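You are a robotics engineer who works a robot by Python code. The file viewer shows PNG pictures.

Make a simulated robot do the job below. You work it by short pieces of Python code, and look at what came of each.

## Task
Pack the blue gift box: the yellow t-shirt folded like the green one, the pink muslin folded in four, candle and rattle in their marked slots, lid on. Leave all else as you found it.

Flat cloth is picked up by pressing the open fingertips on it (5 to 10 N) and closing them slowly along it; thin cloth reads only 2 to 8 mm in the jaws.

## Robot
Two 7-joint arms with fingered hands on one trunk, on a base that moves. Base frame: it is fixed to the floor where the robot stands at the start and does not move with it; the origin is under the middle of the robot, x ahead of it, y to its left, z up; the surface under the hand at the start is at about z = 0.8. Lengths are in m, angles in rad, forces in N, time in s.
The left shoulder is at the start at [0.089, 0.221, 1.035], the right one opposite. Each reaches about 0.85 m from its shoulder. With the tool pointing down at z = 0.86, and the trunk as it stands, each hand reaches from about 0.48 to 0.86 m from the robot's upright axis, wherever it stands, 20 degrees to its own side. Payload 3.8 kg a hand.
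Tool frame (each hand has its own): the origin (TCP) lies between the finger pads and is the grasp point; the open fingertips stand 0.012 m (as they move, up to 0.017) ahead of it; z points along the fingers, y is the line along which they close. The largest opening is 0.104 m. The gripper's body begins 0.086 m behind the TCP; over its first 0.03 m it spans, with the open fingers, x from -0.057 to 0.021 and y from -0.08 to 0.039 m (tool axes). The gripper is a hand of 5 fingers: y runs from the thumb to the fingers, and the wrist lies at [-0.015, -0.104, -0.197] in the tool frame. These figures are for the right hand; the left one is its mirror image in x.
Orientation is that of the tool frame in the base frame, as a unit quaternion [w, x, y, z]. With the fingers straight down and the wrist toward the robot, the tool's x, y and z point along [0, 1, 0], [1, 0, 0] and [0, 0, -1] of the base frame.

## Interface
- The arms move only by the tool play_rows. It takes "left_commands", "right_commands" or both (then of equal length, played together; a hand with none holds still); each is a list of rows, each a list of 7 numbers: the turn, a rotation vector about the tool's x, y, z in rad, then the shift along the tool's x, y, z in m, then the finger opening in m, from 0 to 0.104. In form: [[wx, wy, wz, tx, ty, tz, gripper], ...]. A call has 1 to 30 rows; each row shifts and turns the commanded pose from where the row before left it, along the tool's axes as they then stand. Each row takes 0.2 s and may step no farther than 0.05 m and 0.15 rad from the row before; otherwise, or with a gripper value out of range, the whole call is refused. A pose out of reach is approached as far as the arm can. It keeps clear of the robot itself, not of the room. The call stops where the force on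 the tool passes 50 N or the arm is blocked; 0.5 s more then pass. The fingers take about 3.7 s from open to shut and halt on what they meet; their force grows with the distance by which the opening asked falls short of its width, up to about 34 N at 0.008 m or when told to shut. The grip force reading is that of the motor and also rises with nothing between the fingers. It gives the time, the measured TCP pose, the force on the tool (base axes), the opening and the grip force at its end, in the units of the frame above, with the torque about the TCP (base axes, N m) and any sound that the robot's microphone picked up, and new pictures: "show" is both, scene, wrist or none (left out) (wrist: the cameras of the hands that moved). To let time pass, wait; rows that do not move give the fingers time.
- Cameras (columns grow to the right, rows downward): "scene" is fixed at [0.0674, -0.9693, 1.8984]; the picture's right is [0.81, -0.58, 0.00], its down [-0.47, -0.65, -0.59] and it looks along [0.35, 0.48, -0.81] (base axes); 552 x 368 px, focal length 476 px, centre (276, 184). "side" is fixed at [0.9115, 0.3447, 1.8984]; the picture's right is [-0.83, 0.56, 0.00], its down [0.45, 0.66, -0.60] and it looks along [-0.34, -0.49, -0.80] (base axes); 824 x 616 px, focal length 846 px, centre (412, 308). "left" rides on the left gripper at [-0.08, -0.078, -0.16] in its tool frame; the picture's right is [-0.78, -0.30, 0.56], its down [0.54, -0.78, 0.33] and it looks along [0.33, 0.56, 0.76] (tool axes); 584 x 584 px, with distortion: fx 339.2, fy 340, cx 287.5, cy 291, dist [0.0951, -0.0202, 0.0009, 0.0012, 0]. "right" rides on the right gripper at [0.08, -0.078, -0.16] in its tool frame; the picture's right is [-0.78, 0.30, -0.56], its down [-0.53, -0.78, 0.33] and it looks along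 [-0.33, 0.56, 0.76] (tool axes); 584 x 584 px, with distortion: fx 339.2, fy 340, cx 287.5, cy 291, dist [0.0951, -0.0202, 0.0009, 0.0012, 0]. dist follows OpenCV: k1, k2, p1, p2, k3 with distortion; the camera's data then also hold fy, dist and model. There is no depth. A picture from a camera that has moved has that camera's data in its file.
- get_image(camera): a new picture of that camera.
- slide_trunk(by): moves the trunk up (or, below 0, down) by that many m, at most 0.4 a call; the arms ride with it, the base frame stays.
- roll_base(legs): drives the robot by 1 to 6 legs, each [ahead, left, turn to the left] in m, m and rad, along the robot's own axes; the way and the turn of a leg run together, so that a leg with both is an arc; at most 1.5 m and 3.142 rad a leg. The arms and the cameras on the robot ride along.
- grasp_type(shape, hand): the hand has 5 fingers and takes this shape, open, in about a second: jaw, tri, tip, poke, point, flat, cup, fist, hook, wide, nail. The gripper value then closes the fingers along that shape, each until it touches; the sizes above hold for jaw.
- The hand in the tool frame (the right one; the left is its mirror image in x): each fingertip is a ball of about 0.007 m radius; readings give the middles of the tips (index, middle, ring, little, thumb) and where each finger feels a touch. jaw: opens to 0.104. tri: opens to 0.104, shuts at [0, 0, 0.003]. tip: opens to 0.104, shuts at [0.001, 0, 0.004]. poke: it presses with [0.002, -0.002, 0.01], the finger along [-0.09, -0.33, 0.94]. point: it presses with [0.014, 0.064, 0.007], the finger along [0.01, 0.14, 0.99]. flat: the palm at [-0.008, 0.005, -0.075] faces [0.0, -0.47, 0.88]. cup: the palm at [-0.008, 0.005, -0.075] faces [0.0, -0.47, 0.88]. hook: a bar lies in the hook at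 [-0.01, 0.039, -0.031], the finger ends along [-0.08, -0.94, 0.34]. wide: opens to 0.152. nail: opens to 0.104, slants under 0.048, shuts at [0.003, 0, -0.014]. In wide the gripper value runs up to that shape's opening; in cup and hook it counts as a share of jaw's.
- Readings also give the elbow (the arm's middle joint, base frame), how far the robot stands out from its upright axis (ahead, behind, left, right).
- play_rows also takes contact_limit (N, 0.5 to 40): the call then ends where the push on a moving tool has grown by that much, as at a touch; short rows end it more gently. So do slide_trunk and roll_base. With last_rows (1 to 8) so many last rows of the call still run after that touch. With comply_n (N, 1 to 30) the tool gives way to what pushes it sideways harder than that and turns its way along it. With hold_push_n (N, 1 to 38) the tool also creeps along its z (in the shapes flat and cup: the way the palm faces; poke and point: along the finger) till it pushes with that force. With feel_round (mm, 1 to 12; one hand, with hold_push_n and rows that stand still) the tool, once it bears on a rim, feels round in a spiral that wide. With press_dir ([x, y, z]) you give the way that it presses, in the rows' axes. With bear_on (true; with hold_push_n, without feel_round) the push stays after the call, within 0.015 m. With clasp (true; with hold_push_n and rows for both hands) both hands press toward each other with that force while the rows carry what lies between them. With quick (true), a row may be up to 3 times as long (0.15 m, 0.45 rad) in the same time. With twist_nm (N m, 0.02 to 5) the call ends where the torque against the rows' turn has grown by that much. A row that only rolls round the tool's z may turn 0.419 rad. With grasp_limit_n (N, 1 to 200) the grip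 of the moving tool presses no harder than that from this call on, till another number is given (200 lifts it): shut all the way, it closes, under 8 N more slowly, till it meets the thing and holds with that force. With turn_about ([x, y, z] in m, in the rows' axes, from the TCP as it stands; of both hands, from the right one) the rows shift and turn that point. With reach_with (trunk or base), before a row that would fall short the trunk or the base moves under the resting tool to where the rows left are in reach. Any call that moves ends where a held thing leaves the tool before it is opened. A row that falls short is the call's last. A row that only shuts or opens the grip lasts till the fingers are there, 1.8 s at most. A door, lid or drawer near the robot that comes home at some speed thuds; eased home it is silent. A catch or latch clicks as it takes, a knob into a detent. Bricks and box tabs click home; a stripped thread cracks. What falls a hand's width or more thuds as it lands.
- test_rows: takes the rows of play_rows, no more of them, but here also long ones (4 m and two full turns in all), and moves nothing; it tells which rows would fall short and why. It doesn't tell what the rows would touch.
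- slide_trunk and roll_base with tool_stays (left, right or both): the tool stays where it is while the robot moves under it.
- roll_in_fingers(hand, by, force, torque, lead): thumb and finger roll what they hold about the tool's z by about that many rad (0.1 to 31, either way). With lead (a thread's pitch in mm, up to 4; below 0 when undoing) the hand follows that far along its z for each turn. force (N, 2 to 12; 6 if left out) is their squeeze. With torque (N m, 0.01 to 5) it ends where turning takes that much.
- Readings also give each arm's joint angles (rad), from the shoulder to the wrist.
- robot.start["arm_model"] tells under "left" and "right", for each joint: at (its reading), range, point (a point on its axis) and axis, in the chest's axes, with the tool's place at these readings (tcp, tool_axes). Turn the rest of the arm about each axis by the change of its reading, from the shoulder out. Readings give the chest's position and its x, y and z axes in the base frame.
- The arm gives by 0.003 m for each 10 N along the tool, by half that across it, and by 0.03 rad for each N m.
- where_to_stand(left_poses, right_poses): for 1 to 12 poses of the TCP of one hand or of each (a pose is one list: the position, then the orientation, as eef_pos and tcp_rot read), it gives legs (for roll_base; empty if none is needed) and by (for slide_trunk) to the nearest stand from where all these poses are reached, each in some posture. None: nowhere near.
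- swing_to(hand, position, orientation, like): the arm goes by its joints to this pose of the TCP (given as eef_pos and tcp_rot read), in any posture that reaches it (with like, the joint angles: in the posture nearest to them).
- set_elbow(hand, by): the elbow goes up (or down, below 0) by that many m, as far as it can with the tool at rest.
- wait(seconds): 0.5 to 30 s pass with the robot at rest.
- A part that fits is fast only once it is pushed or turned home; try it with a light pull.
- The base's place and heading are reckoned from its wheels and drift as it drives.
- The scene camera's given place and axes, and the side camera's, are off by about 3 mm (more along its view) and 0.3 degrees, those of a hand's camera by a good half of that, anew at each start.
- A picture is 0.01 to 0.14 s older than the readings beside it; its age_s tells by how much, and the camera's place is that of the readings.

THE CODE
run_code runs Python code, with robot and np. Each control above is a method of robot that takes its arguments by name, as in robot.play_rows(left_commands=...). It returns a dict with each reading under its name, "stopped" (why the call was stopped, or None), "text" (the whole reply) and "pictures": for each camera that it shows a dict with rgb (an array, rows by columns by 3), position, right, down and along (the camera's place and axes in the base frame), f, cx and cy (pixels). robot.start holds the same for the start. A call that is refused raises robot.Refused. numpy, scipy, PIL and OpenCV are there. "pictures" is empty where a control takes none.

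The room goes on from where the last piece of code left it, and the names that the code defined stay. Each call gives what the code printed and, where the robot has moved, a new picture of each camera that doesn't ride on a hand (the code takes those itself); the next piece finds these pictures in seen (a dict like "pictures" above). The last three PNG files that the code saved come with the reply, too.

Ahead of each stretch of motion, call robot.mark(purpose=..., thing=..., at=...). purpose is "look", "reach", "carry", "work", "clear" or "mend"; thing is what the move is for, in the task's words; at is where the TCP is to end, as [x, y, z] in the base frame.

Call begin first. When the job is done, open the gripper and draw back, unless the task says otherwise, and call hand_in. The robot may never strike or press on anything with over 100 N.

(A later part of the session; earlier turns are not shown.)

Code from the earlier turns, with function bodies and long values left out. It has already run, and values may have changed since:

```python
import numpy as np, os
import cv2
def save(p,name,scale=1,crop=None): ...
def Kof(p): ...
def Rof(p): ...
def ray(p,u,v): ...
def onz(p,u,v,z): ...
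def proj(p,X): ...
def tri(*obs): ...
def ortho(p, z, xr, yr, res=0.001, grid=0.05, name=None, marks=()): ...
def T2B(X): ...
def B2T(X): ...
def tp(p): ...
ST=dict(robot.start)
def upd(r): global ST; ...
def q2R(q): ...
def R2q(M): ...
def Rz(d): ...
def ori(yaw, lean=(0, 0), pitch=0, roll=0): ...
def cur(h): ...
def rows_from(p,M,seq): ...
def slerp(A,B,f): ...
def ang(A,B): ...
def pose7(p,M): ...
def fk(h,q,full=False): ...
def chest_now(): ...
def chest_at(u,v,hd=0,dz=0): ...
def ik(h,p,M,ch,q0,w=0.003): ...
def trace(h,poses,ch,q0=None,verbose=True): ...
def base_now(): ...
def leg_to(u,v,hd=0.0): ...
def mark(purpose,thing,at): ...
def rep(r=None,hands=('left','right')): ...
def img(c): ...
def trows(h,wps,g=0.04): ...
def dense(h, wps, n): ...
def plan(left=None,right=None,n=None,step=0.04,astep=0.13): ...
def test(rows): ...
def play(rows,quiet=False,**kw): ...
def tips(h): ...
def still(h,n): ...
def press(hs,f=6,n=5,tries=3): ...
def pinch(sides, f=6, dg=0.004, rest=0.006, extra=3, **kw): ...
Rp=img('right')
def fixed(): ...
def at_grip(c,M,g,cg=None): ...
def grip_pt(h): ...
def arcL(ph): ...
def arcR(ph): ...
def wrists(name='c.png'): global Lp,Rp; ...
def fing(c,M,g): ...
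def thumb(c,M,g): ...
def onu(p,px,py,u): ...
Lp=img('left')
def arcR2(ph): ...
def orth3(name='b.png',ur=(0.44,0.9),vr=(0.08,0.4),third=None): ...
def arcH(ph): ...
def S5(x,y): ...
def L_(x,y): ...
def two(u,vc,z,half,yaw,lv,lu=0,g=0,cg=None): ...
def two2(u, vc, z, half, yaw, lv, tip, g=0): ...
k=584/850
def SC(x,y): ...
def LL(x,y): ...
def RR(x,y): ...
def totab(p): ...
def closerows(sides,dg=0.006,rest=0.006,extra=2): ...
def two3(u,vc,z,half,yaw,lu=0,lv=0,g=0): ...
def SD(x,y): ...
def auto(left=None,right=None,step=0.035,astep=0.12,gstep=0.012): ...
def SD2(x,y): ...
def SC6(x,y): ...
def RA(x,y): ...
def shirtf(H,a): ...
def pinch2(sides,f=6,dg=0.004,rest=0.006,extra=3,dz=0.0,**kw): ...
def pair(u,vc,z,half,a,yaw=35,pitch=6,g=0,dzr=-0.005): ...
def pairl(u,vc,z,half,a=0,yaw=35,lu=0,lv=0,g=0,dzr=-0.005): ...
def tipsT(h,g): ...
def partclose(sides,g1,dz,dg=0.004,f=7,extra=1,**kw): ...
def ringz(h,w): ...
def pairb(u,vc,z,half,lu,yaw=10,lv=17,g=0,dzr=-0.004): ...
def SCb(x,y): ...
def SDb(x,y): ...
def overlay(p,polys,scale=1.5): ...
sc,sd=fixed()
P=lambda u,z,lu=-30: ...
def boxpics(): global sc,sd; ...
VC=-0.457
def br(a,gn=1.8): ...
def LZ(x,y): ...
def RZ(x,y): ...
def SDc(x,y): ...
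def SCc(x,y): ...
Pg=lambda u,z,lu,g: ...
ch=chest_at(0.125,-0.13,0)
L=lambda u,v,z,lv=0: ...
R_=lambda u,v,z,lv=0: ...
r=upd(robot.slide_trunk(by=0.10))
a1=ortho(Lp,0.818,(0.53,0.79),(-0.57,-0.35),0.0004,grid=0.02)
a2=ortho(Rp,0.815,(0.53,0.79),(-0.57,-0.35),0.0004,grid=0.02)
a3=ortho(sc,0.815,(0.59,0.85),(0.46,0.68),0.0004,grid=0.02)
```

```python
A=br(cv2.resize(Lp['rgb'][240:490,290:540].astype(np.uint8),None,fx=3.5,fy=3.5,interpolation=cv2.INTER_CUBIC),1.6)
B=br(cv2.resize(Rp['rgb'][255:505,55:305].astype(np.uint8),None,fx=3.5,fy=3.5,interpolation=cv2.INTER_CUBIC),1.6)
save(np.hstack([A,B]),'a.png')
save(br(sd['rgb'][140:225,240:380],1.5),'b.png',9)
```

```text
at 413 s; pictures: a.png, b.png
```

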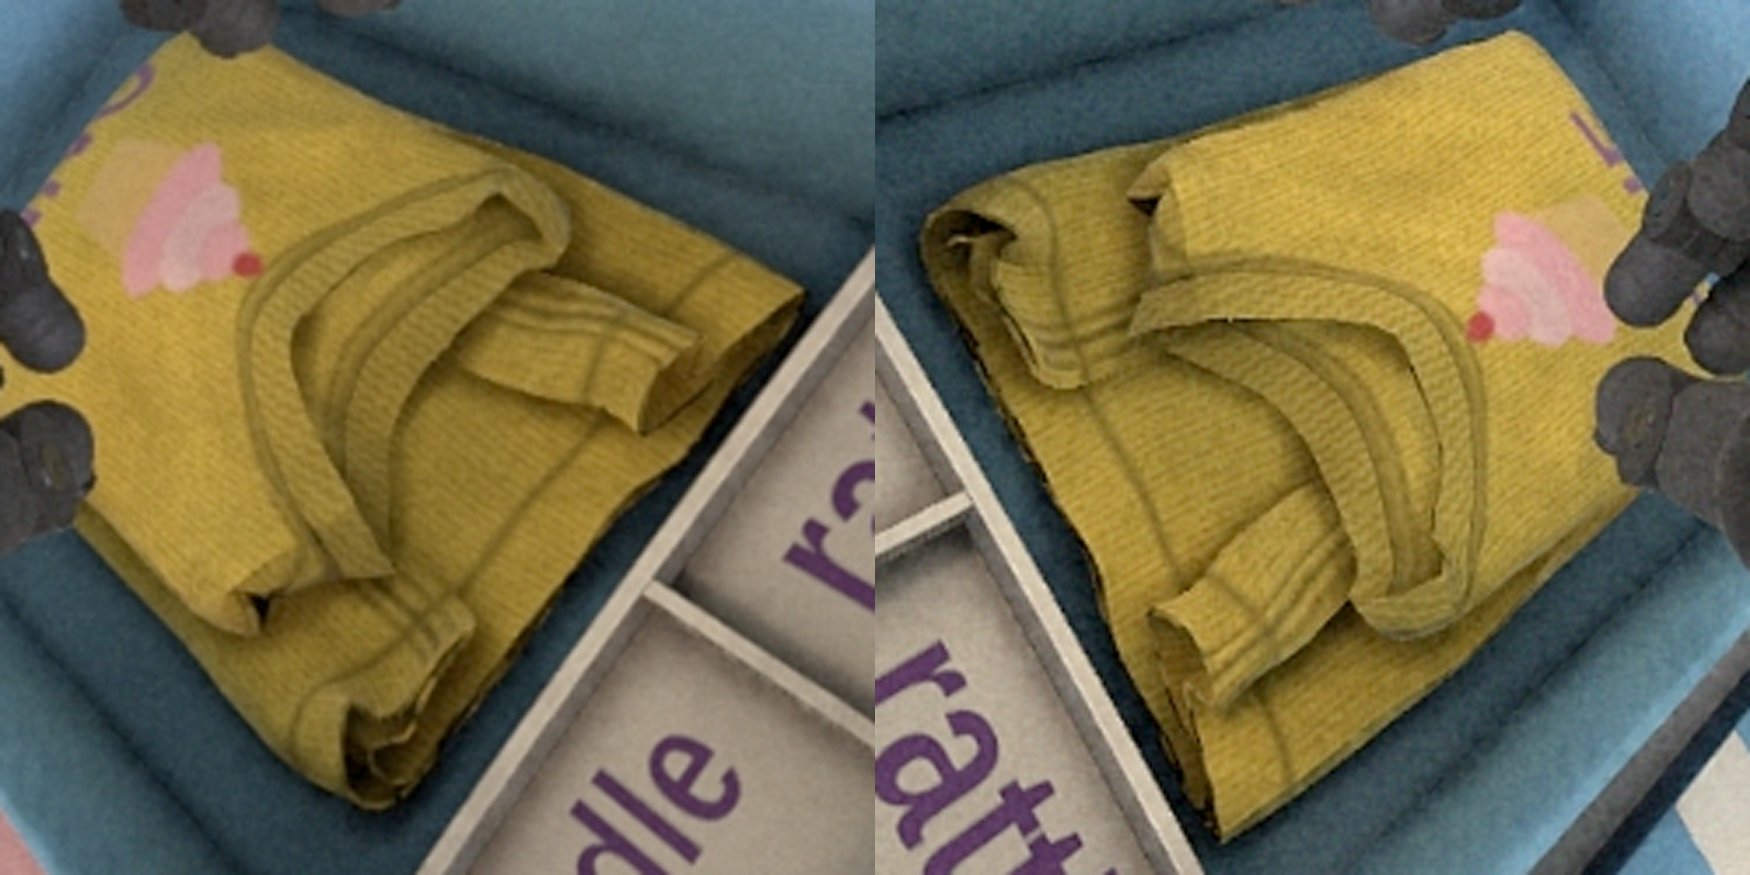

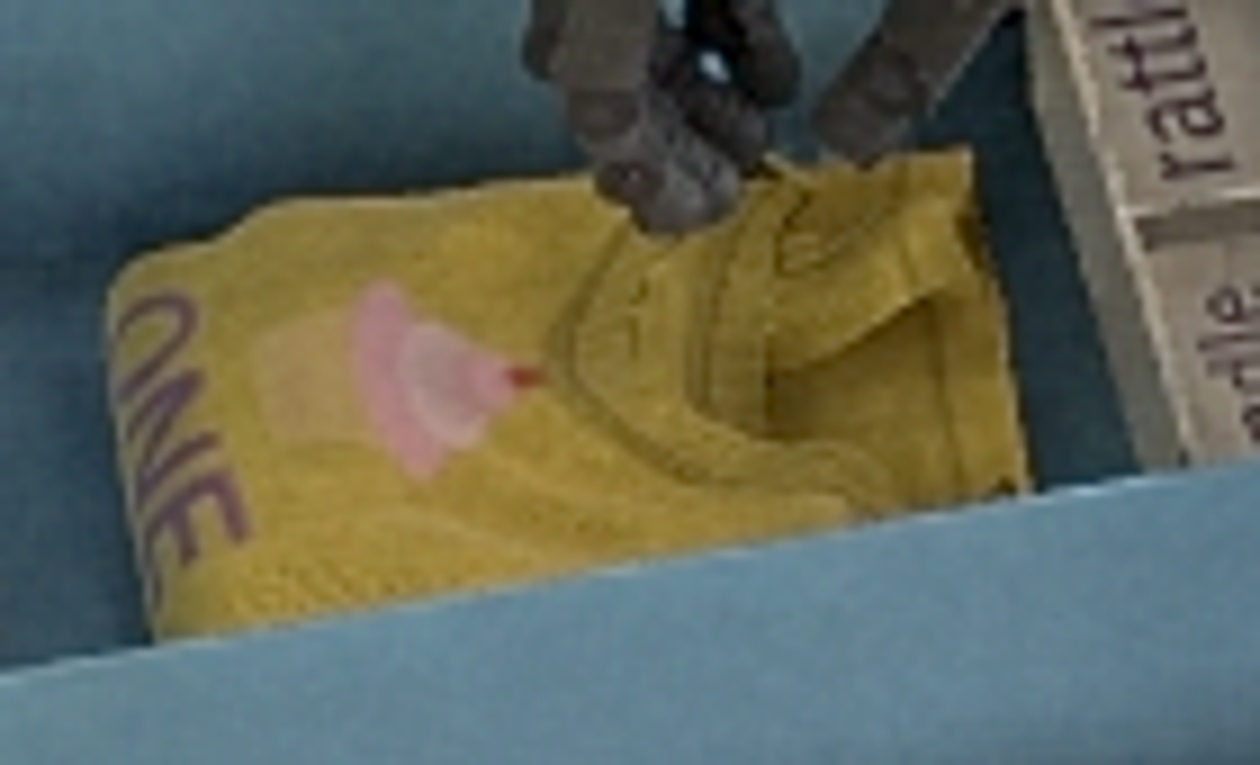

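```python
p,M=cur('right')
for nm,(a_,b_),rpx in (('IP',(LL(588,312),RR(1255,545)),25),('MCP',(LL(617,232),RR(1318,578)),42),('thenar',(LL(587,150),RR(1365,535)),68),('idxPIP',(LL(385,200),RR(1395,360)),28)):
    X,res=tri(a_,b_); d=np.linalg.norm(X-np.array(Lp['position'])); print(nm,((X-p)@M).round(4),res,'r',round(rpx*k/339*d*0.92,4))
def LZ(x,y): return (Lp,290+(x+0.5)/3.5-0.5,240+(y+0.5)/3.5-0.5)
def RZ(x,y): return (Rp,55+(x-875+0.5)/3.5-0.5,255+(y+0.5)/3.5-0.5)
for nm,a_,b_ in (('Ltip',(392,573),(1130,335)),('Lhole',(262,605),(1145,205)),('Rinner',(497,197),(1440,570)),('Rlip far',(700,335),(1215,708)),('Rlip near',(640,433),(1152,608)),('Llip',(473,620),(1060,388)),('hemR',(806,290),(1222,842)),('cherry',(247,265),(1481,326)),('neckV',(293,330),(1400,335)),('junction',(647,590),(970,497))):
    X,res=tri(LZ(*a_),RZ(*b_)); print(nm,X.round(4),res)
print('partition',tri(LL(545,792),RR(855,378)),tri(LL(836,400),RR(1100,803)))
```

```text
IP [ 0.0063 -0.0173 -0.0194] [0.0022, 0.0022] r 0.0089
MCP [-0.0035 -0.0274 -0.0431] [0.0009, 0.0009] r 0.0141
thenar [ 0.011  -0.0263 -0.0787] [0.0026, 0.0026] r 0.0188
idxPIP [ 0.0138  0.0283 -0.0811] [0.0045, 0.0045] r 0.0084
Ltip [ 0.5969 -0.4284  0.8062] [0.0038, 0.0038]
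Lhole [ 0.6118 -0.4048  0.8179] [0.0043, 0.0043]
Rinner [ 0.613  -0.5126  0.8334] [0.0039, 0.0039]
Rlip far [ 0.5667 -0.5053  0.8219] [0.004, 0.004]
Rlip near [ 0.5681 -0.4824  0.8157] [0.0035, 0.0035]
Llip [ 0.5809 -0.4305  0.7989] [0.0031, 0.0031]
hemR [ 0.559  -0.5267  0.8107] [0.0039, 0.0039]
cherry [ 0.6641 -0.4725  0.8226] [0.0046, 0.0046]
neckV [ 0.6426 -0.4633  0.8229] [0.0038, 0.0038]
junction [ 0.5434 -0.4506  0.8534] [0.0027, 0.0027]
partition (array([ 0.5502, -0.352 ,  0.8517]), [0.0027, 0.0027]) (array([ 0.5392, -0.5489,  0.8577]), [0.0021, 0.0021])
at 413 s; pictures: none, as the robot has not moved
```

```python
a=-2.3; BF=shirtf((0.65,-0.4555),a)
g=0.05
ML=Rz(a)@ori(-27,lean=(8,8)); MR=Rz(a)@ori(27,lean=(8,-8))
def wp(zl,zr,g): return fing(BF(0.002,0.0335,zl),ML,g),fing(BF(-0.003,-0.0335,zr),MR,g)
w1=wp(0.905,0.90,g); w2=wp(0.842,0.836,g)
for h,w in zip(('left','right'),w2): print(w[0].round(4),(w[0]+tipsT(h,g)@w[1].T).round(4))
mark('mend','yellow t-shirt (even the halves)',[0.62,-0.455,0.83])
rows=auto(left=[w1[0]],right=[w1[1]],step=0.015,astep=0.08,gstep=0.008)
if test(rows):
    play(rows,quiet=True)
    rows=auto(left=[w2[0]],right=[w2[1]],step=0.01)
    if test(rows): r=play(rows,contact_limit=2.5); print(r['stopped'])
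print([ (k_,v_) for k_,v_ in ST.items() if 'touch' in k_])
wrists(); boxpics()
```

```text
[ 0.6262 -0.4058  0.8479] [[ 0.6505 -0.4273  0.8431]
 [ 0.6584 -0.4128  0.839 ]
 [ 0.6679 -0.3984  0.8407]
 [ 0.678  -0.384   0.8526]
 [ 0.5971 -0.3899  0.8469]]
[ 0.6172 -0.5029  0.8419] [[ 0.6432 -0.4835  0.8371]
 [ 0.65   -0.4986  0.833 ]
 [ 0.6582 -0.5136  0.8347]
 [ 0.6672 -0.5288  0.8466]
 [ 0.587  -0.5164  0.8409]]
rows 6 | every row is in reach
rows 7 | every row is in reach
left p [ 0.6263 -0.406   0.8478] z [-0.14 -0.14 -0.98] y [ 0.87 -0.49 -0.06] F [-0.4 -0.  -0.3] open 0.049 gf 0.0 q [ 0.94  0.58 -0.9   1.72  0.92 -1.2   0.42] elb [ 0.34 -0.09  0.98]
right p [ 0.6172 -0.5027  0.8422] z [-0.14  0.15 -0.98] y [ 0.9   0.42 -0.06] F [-0.2  0.2  0.7] open 0.0496 gf 0.0 q [ 0.82  0.54 -0.78  1.77  0.81 -1.27  0.44] elb [ 0.32 -0.8   0.96]
  > t: 418.1
  > left joints allow a turn about the tool's z of: [1.92, -2.618]
  > right joints allow a turn about the tool's z of: [2.793, -2.094]
None
[('left_touch', [None, None, [0.0307, 0.0023, 0.0068], None, None]), ('right_touch', [None, None, [-0.0304, 0.0052, 0.0068], None, None])]
at 418 s; pictures: scene, side, c.png, b.png
```

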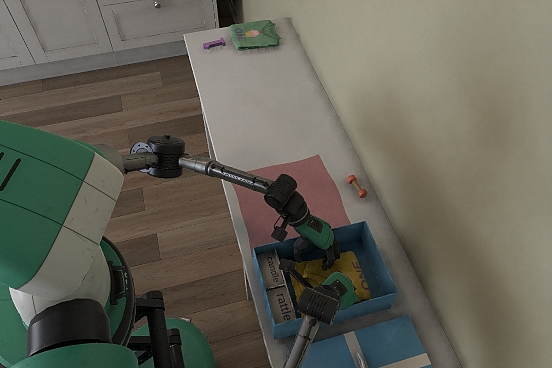

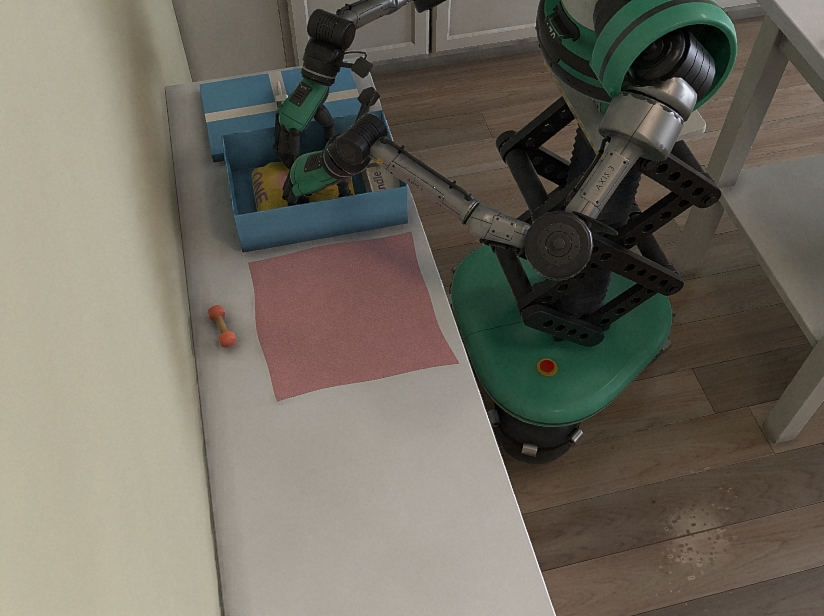

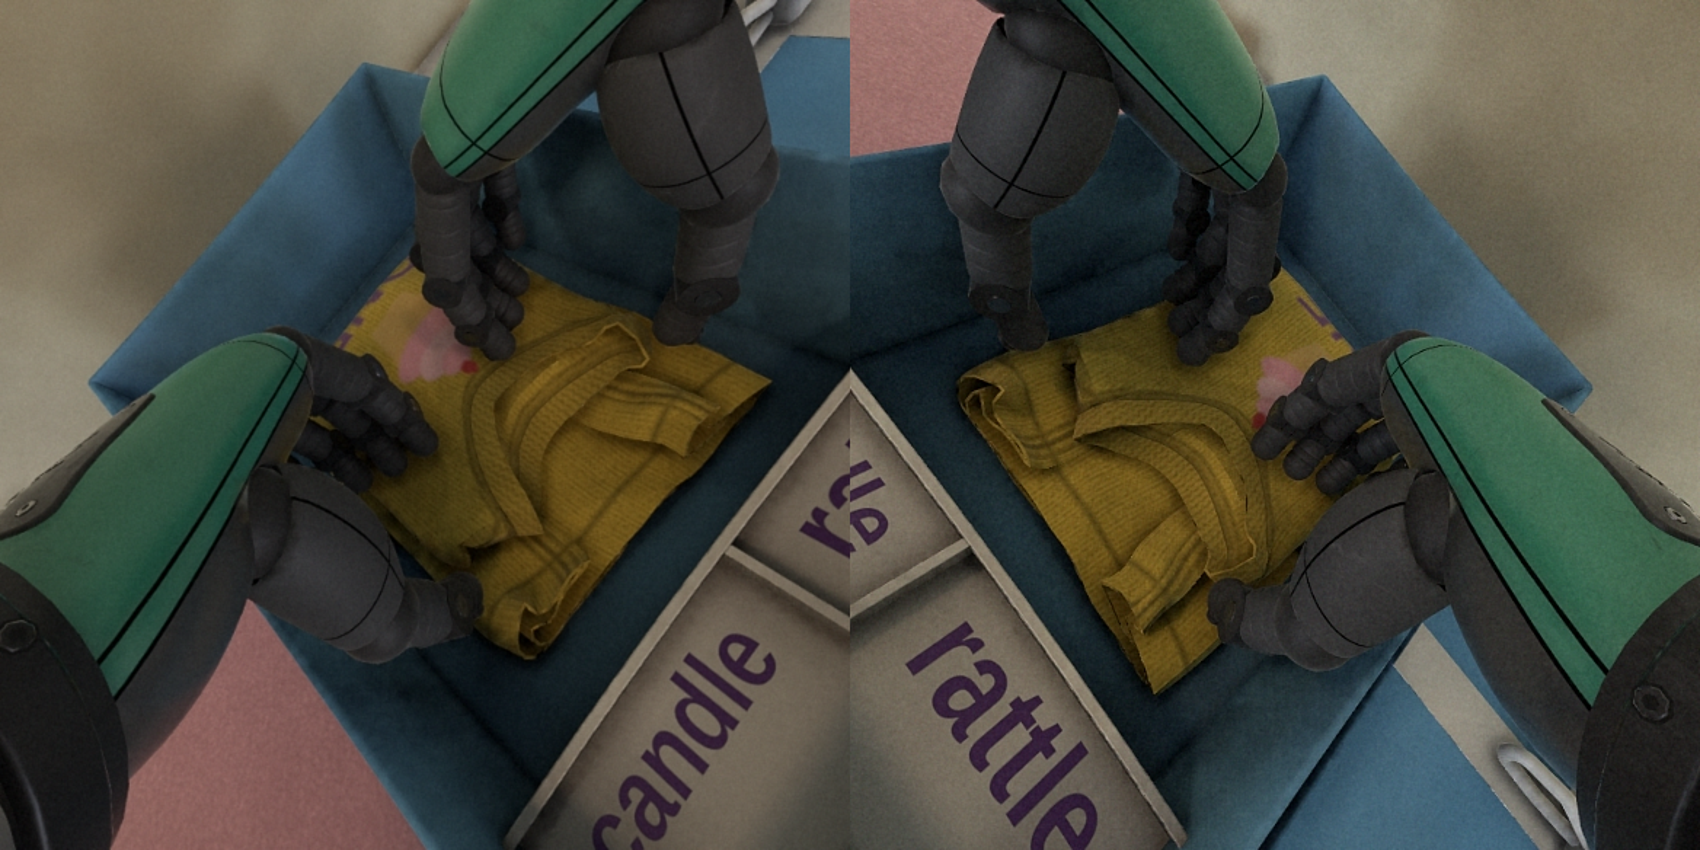

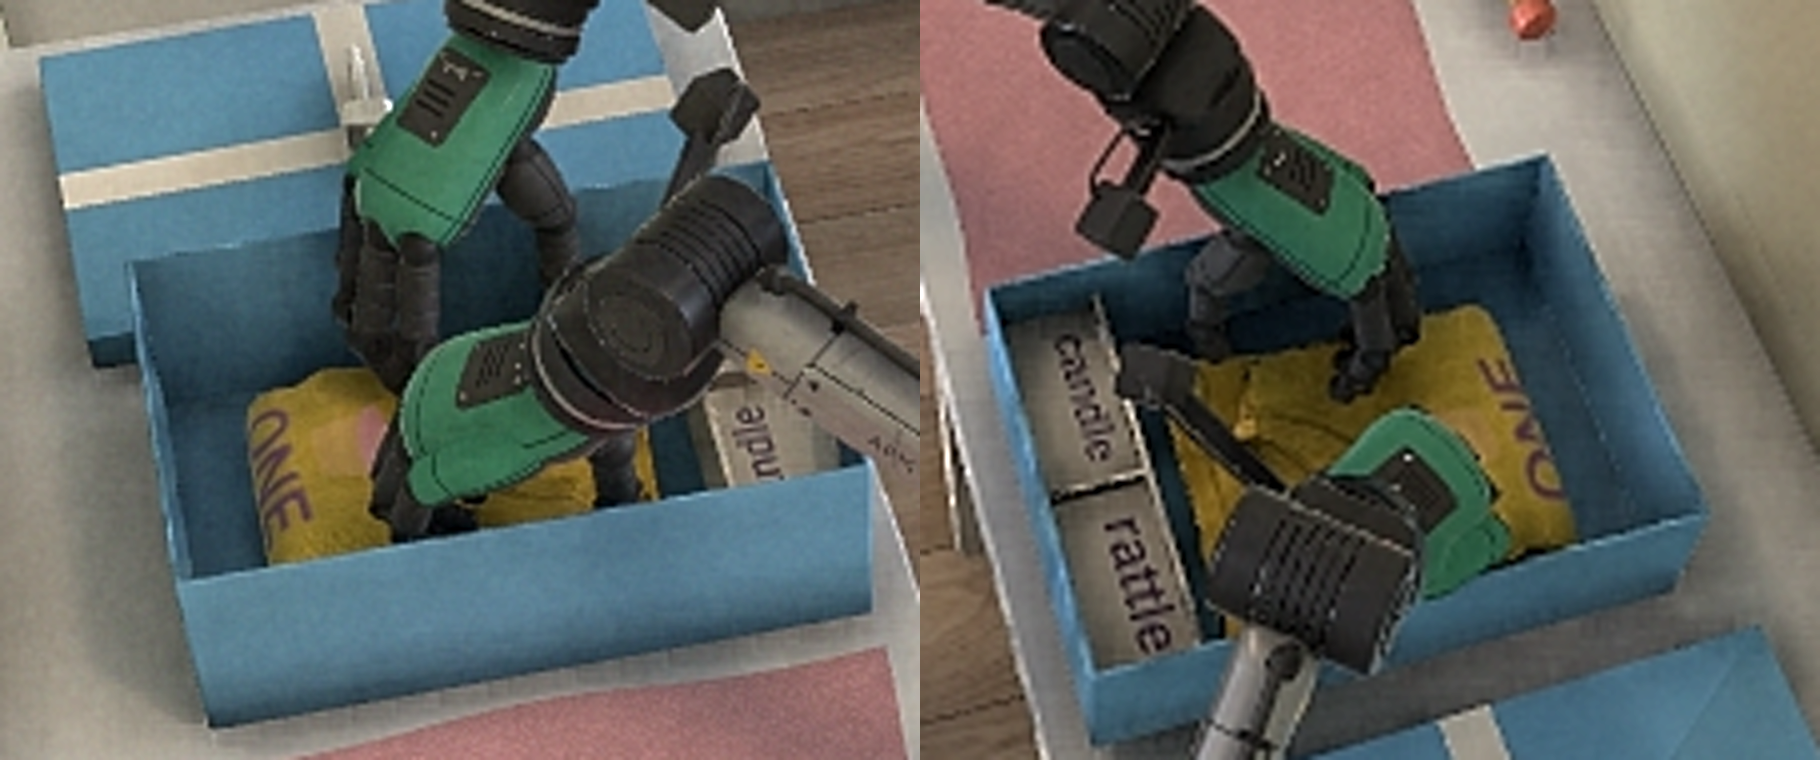

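```python
mk=[tips('left')[i] for i in (0,1,2,4)]+[tips('right')[i] for i in (0,1,2,4)]
a1=ortho(Lp,0.818,(0.54,0.70),(-0.57,-0.34),0.0003,grid=0.02,marks=mk)
a2=ortho(Rp,0.818,(0.54,0.70),(-0.57,-0.34),0.0003,grid=0.02,marks=mk)
save(np.hstack([br(a1,1.8),br(a2,1.8)]),'a.png')
print('FL',tri(LL(89,382),RR(1324,75)),'FR',tri(LL(364,63),RR(1591,388)))
print('left wall own',onz(*LL(250,600),0.892).round(4),onz(*LL(418,848),0.892).round(4))
print('right wall own',onz(*RR(1415,630),0.886).round(4),onz(*RR(1232,848),0.886).round(4))
for nm,a_,b_ in (('Ltip',(542,533),(1075,437)),('Lhole',(462,566),(1071,367)),('Rinner',(611,325),(1254,560)),('Rlip far',(716,412),(1143,637)),('hemR',(772,380),(1153,693)),('cherry',(468,367),(1259,422))):
    X,res=tri(LL(*a_),RR(*b_)); print(nm,X.round(4),res)
```

```text
FL (array([ 0.793 , -0.3581,  0.8792]), [0.0059, 0.0059]) FR (array([ 0.7761, -0.5618,  0.8839]), [0.0056, 0.0056])
left wall own [ 0.6376 -0.3541  0.892 ] [ 0.5613 -0.3503  0.892 ]
right wall own [ 0.6121 -0.5545  0.886 ] [ 0.5426 -0.5461  0.886 ]
Ltip [ 0.5957 -0.4278  0.804 ] [0.0026, 0.0026]
Lhole [ 0.6197 -0.3942  0.7907] [0.0033, 0.0033]
Rinner [ 0.615  -0.516   0.8265] [0.0045, 0.0045]
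Rlip far [ 0.5677 -0.5093  0.8037] [0.0029, 0.0029]
hemR [ 0.5576 -0.5246  0.8151] [0.0028, 0.0028]
cherry [ 0.6647 -0.4728  0.818 ] [0.0045, 0.0045]
at 418 s; pictures: a.png
```

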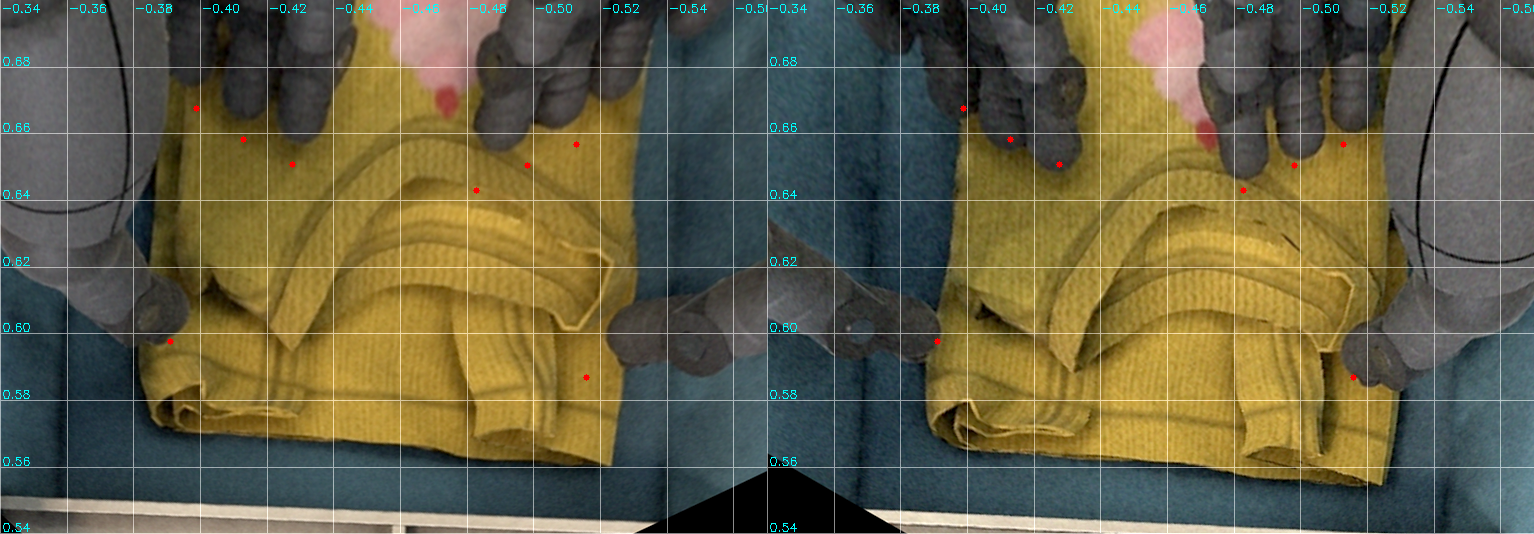

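```python
pl,_=cur('left'); pr,_=cur('right')
rows=auto(left=[(pl+[0.001,0.001,-0.018],ML,g)],right=[(pr+[0.002,-0.004,-0.018],MR,g)],step=0.008)
r=play(rows,contact_limit=3,quiet=True); print(r['stopped'])
press(['left','right'],3,3)
for h in ('left','right'): print(np.round(tips(h),4))
wrists()
```

```text
stopped in row 3 (right hand): the force on the tool changed by as much as was asked; the commanded pose now lies on the row's line, as far along as the tool got
left p [ 0.6262 -0.4059  0.8297] z [-0.14 -0.14 -0.98] y [ 0.87 -0.49 -0.06] F [-0.4 -0.6  2.6] open 0.0496 gf 0.0 q [ 0.92  0.58 -0.91  1.7   0.9  -1.16  0.4 ] elb [ 0.34 -0.09  0.98]
right p [ 0.6184 -0.5057  0.8264] z [-0.13  0.14 -0.98] y [ 0.9   0.42 -0.06] F [-0.5  0.7  2. ] open 0.0502 gf 0.1 q [ 0.8   0.55 -0.79  1.75  0.79 -1.23  0.42] elb [ 0.31 -0.8   0.96]
[[ 0.6507 -0.4276  0.8251]
 [ 0.6584 -0.4127  0.822 ]
 [ 0.6669 -0.3993  0.8218]
 [ 0.6786 -0.3854  0.8321]
 [ 0.5969 -0.3902  0.8286]]
[[ 0.6445 -0.4859  0.821 ]
 [ 0.652  -0.5011  0.8184]
 [ 0.6582 -0.5159  0.8185]
 [ 0.6675 -0.5304  0.8287]
 [ 0.5883 -0.5187  0.8254]]
at 422 s; pictures: scene, side, c.png
```

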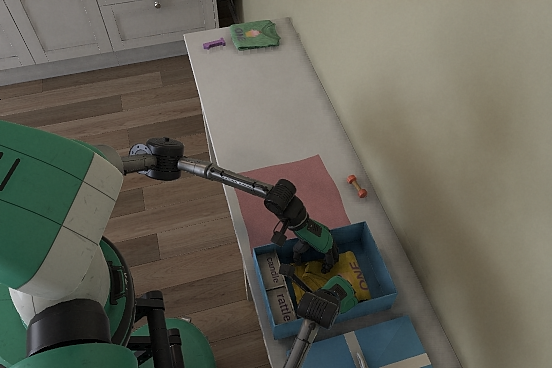

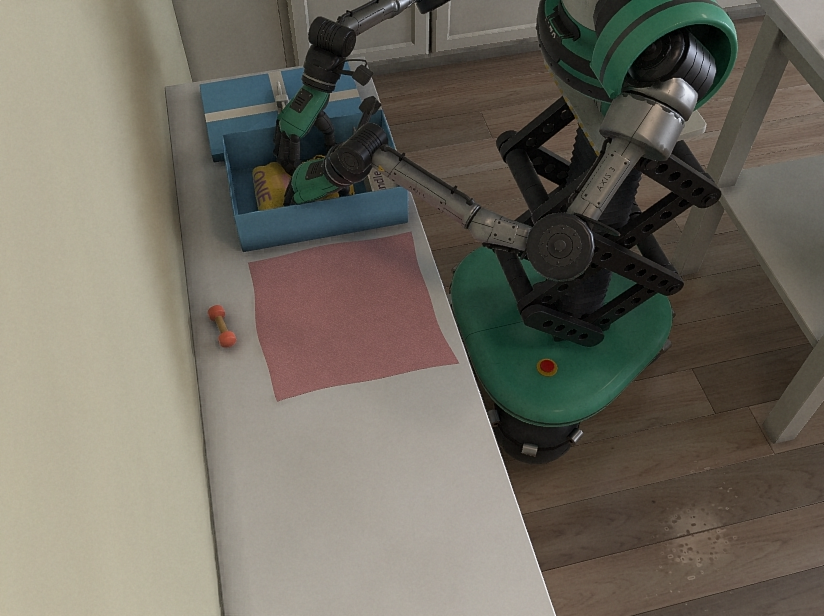

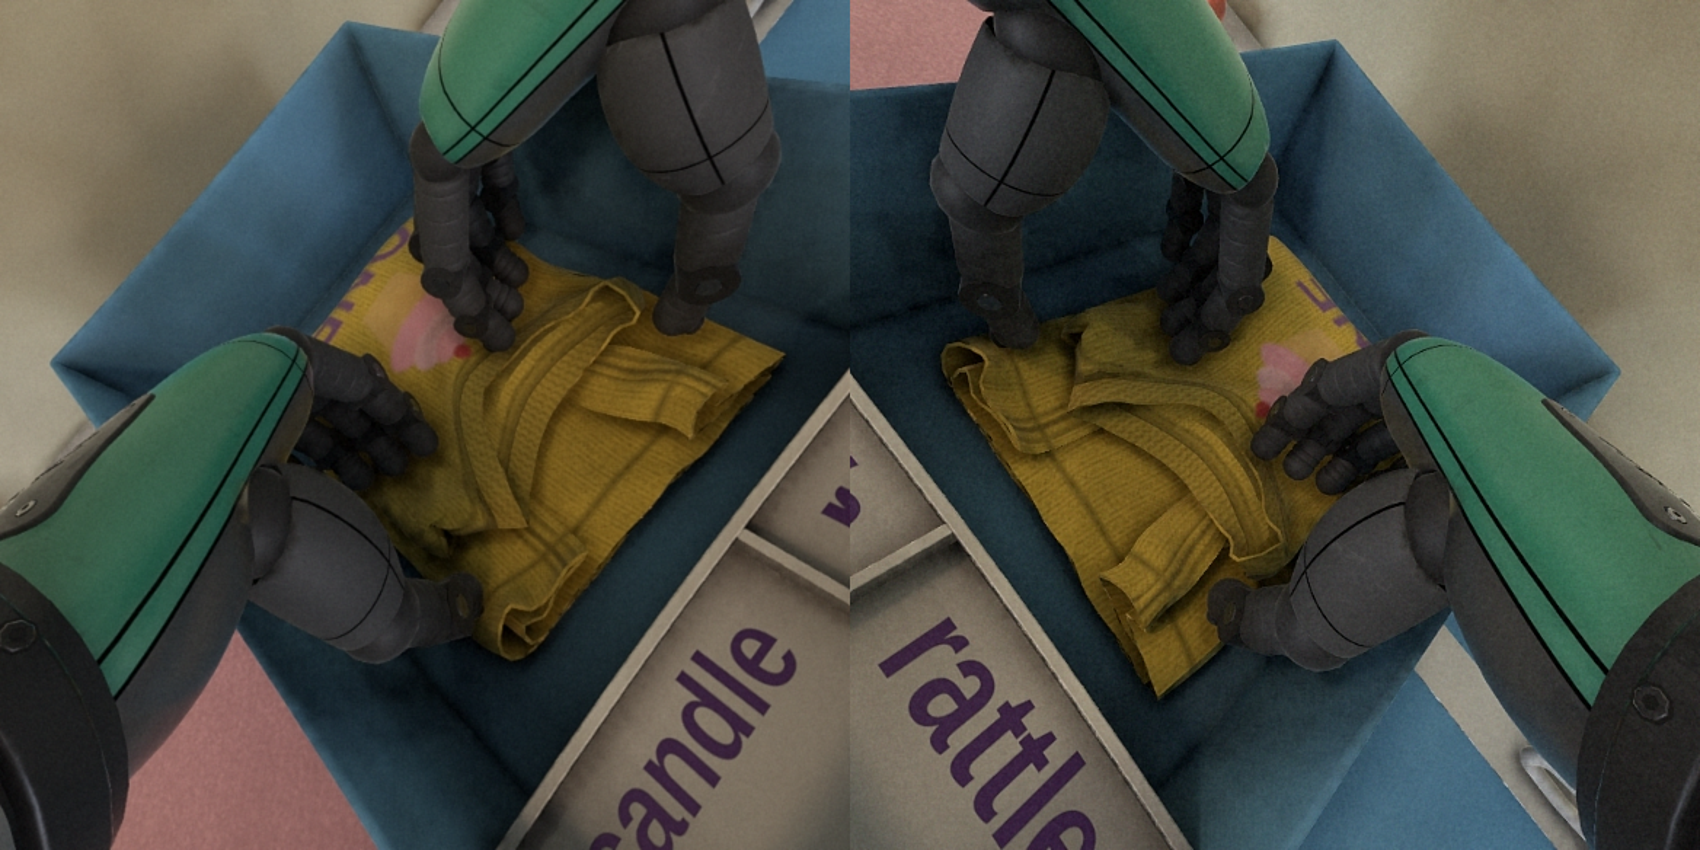

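```python
partclose({'left':1.0,'right':1.0},0.022,0.0,f=3,extra=0)
for h in ('left','right'): print(np.round(tips(h),4))
wrists()
def wz(name='a.png',gn=1.9):
    A=br(cv2.resize(Lp['rgb'][170:480,240:560].astype(np.uint8),None,fx=2.75,fy=2.75,interpolation=cv2.INTER_CUBIC),gn)
    B=br(cv2.resize(Rp['rgb'][190:500,30:350].astype(np.uint8),None,fx=2.75,fy=2.75,interpolation=cv2.INTER_CUBIC),gn)
    save(np.hstack([A,B]),name)
wz()
```

```text
left p [ 0.6389 -0.4134  0.8265] z [-0.14 -0.14 -0.98] y [ 0.87 -0.49 -0.06] F [-0.1 -0.6  2.3] open 0.0191 gf 3.9 q [ 0.94  0.53 -0.92  1.63  0.9  -1.15  0.38] elb [ 0.35 -0.1   0.98]
right p [ 0.6309 -0.4994  0.8217] z [-0.13  0.14 -0.98] y [ 0.9   0.42 -0.06] F [-0.   0.3  1.8] open 0.0212 gf 3.1 q [ 0.82  0.51 -0.8   1.69  0.79 -1.21  0.4 ] elb [ 0.32 -0.79  0.96]
  > t: 423.8
  > left joints allow a turn about the tool's z of: [1.571, -2.443]
  > right joints allow a turn about the tool's z of: [2.443, -1.745]
[[ 0.6466 -0.4252  0.8235]
 [ 0.656  -0.4115  0.8218]
 [ 0.6631 -0.3972  0.8205]
 [ 0.674  -0.3819  0.8299]
 [ 0.6322 -0.4107  0.8268]]
[[ 0.6411 -0.4875  0.8197]
 [ 0.6501 -0.5021  0.8156]
 [ 0.6547 -0.5173  0.8155]
 [ 0.6637 -0.5319  0.825 ]
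 [ 0.6225 -0.5022  0.8224]]
at 424 s; pictures: scene, side, c.png, a.png
```

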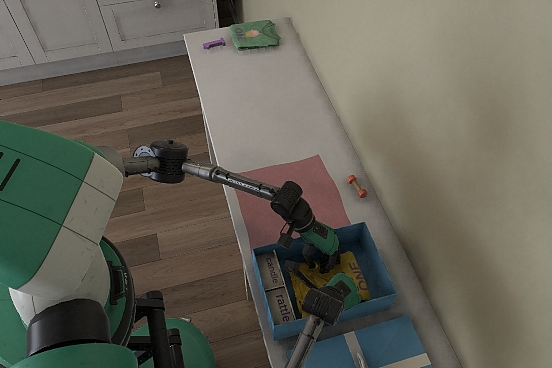

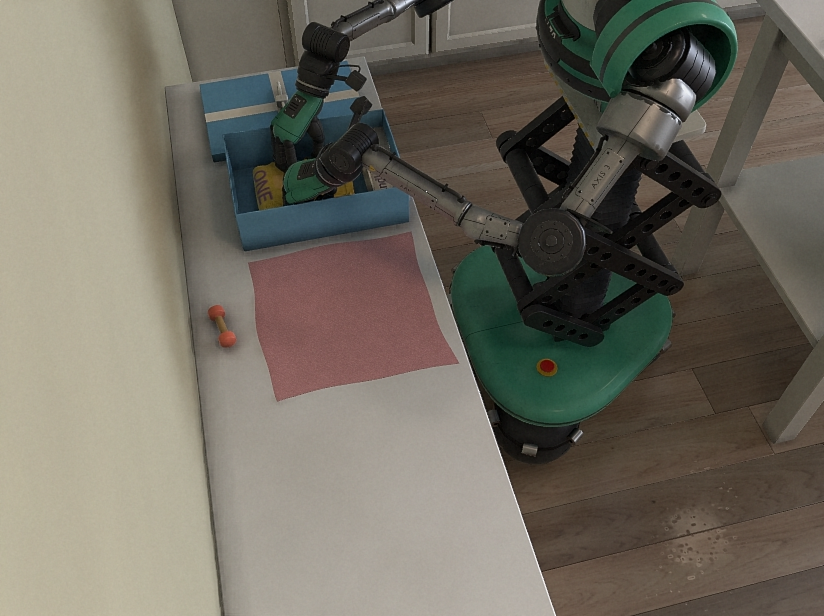

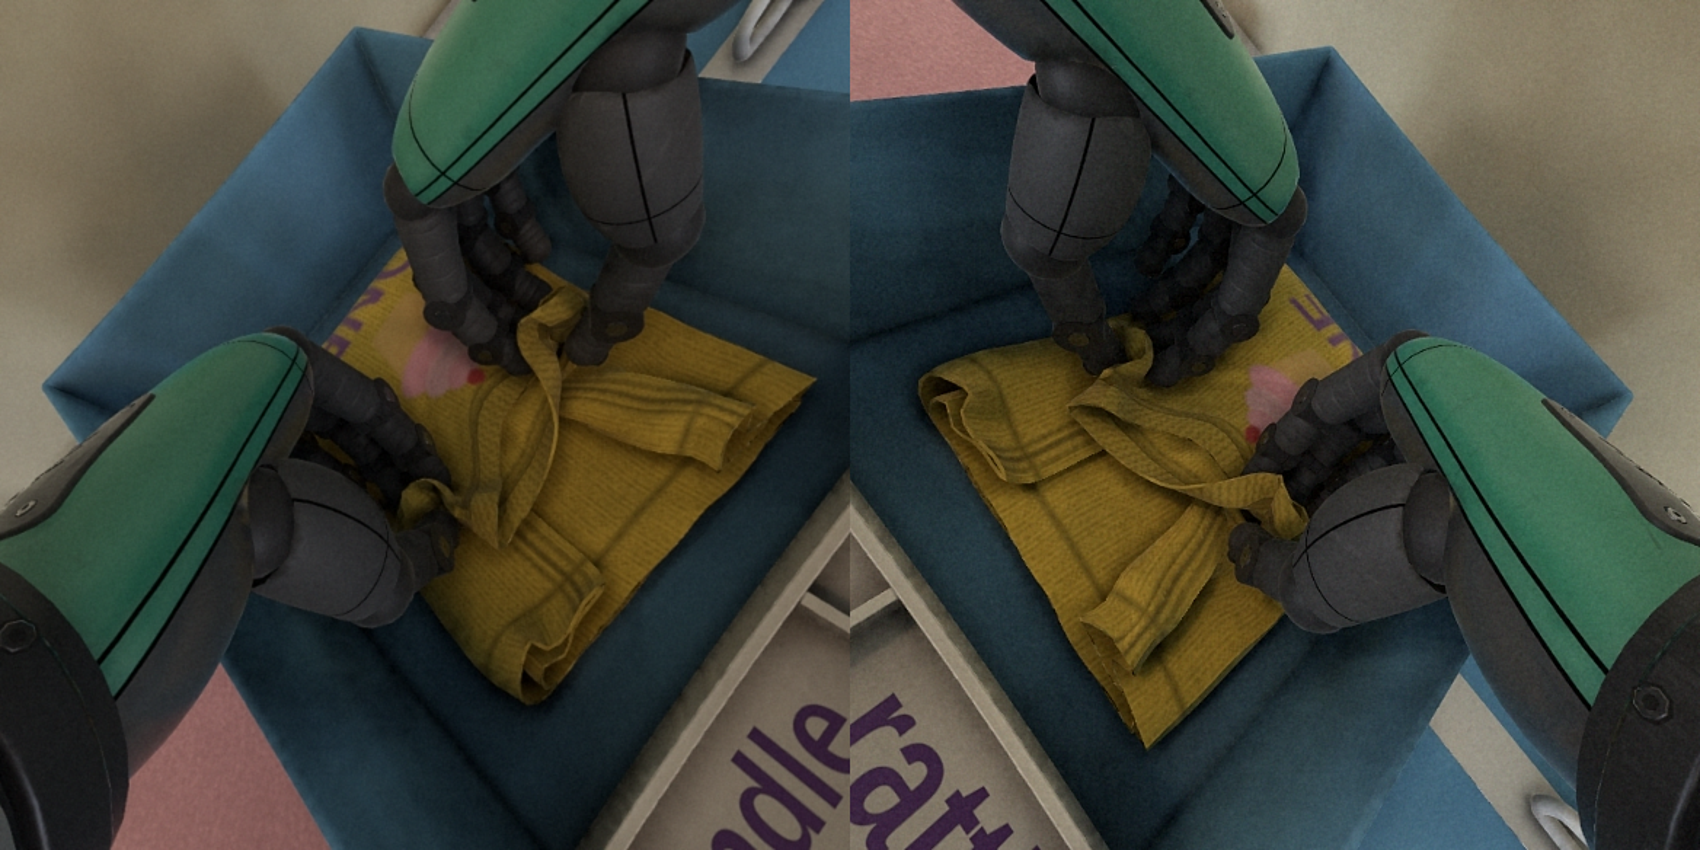

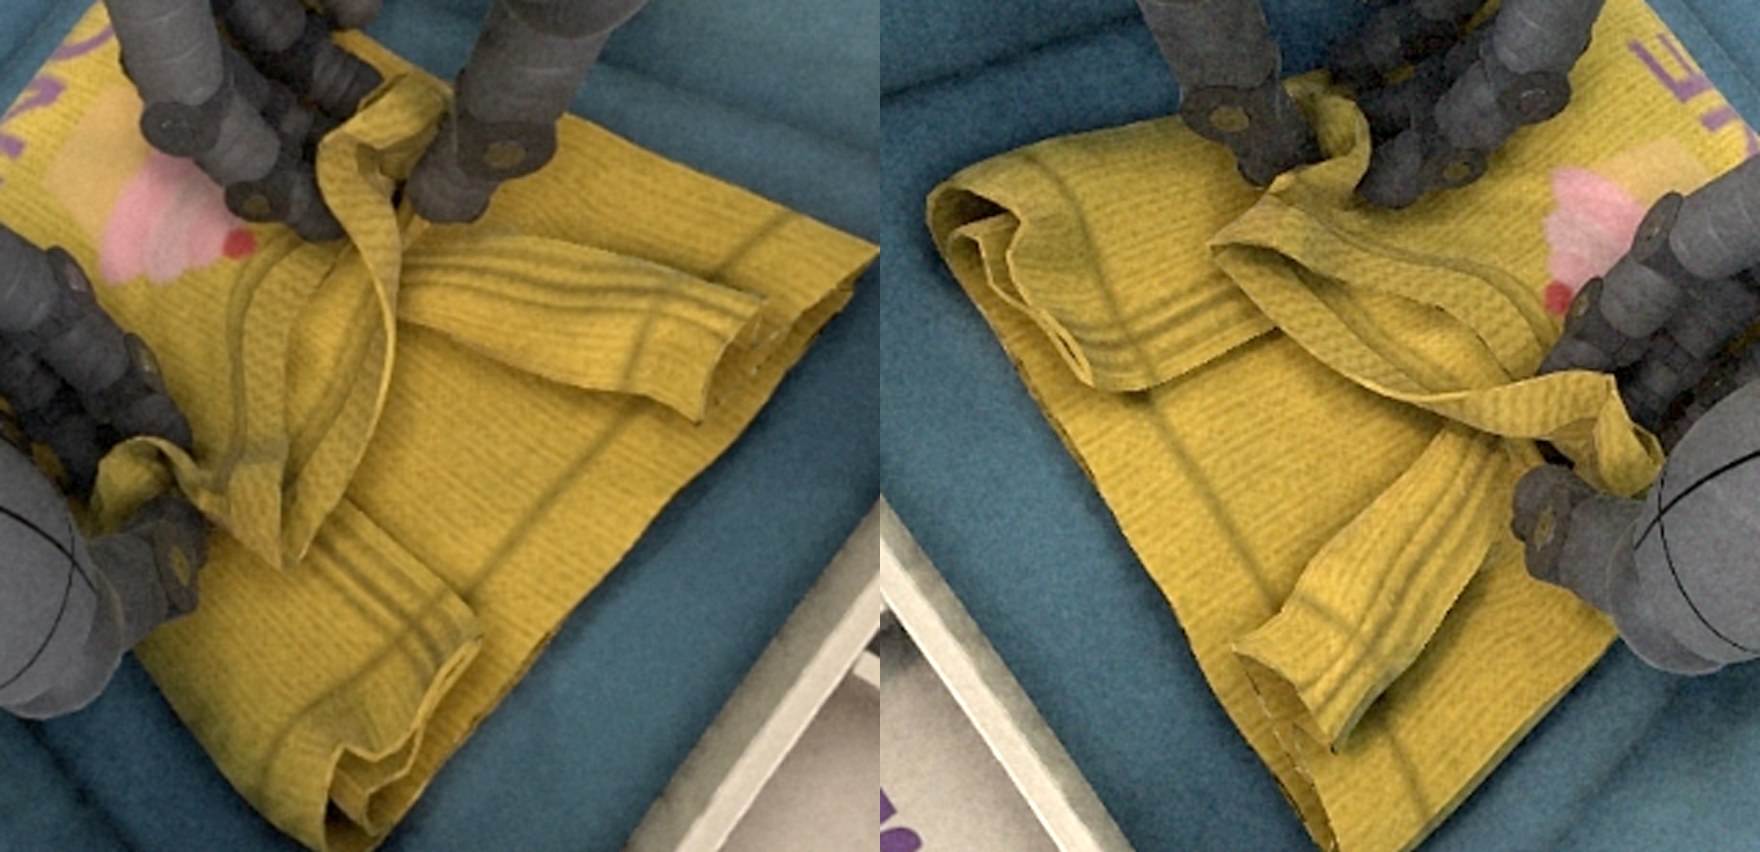

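```python
pinch2({'left':0.5,'right':0.7},f=3,dz=0.0,rest=0.008,grasp_limit_n=16,extra=3)
pl,Ml=cur('left'); pr,Mr=cur('right')
rows=auto(left=[(pl+[0,0.001,0.025],Ml,0),(pl+[-0.004,0.002,0.058],Ml,0)],right=[(pr+[0,-0.001,0.025],Mr,0),(pr+[-0.002,-0.002,0.058],Mr,0)],step=0.01)
play(rows)
wrists(); wz(); boxpics()
```

```text
left p [ 0.6411 -0.4157  0.8262] z [-0.14 -0.14 -0.98] y [ 0.87 -0.49 -0.06] F [0.7 0.2 2.8] open 0.007 gf 16.3 q [ 0.94  0.52 -0.92  1.62  0.9  -1.15  0.38] elb [ 0.35 -0.1   0.98]
right p [ 0.6348 -0.4971  0.8206] z [-0.13  0.14 -0.98] y [ 0.9   0.42 -0.06] F [-0.2  0.5  3.4] open 0.0087 gf 16.4 q [ 0.83  0.49 -0.8   1.67  0.78 -1.21  0.39] elb [ 0.32 -0.79  0.96]
  > t: 427.0
  > left_mean force: [0.33, -0.51, 3.0]
  > right_mean force: [-0.32, 0.55, 3.07]
  > left joints allow a turn about the tool's z of: [1.571, -2.269]
  > right joints allow a turn about the tool's z of: [2.443, -1.745]
left p [ 0.6372 -0.4138  0.8828] z [-0.14 -0.14 -0.98] y [ 0.87 -0.49 -0.06] F [-0.1 -0.3 -0.8] open 0.0043 gf 16.3 q [ 1.01  0.54 -0.87  1.7   0.94 -1.27  0.42] elb [ 0.36 -0.1   1.  ]
right p [ 0.6333 -0.4987  0.8772] z [-0.13  0.14 -0.98] y [ 0.9   0.42 -0.06] F [-0.   0.4  0.5] open 0.0064 gf 16.2 q [ 0.9   0.5  -0.76  1.74  0.83 -1.33  0.43] elb [ 0.34 -0.79  0.97]
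  > t: 428.8
  > left joints allow a turn about the tool's z of: [1.745, -2.443]
  > right joints allow a turn about the tool's z of: [2.618, -1.92]
at 429 s; pictures: scene, side, c.png, a.png, b.png
```

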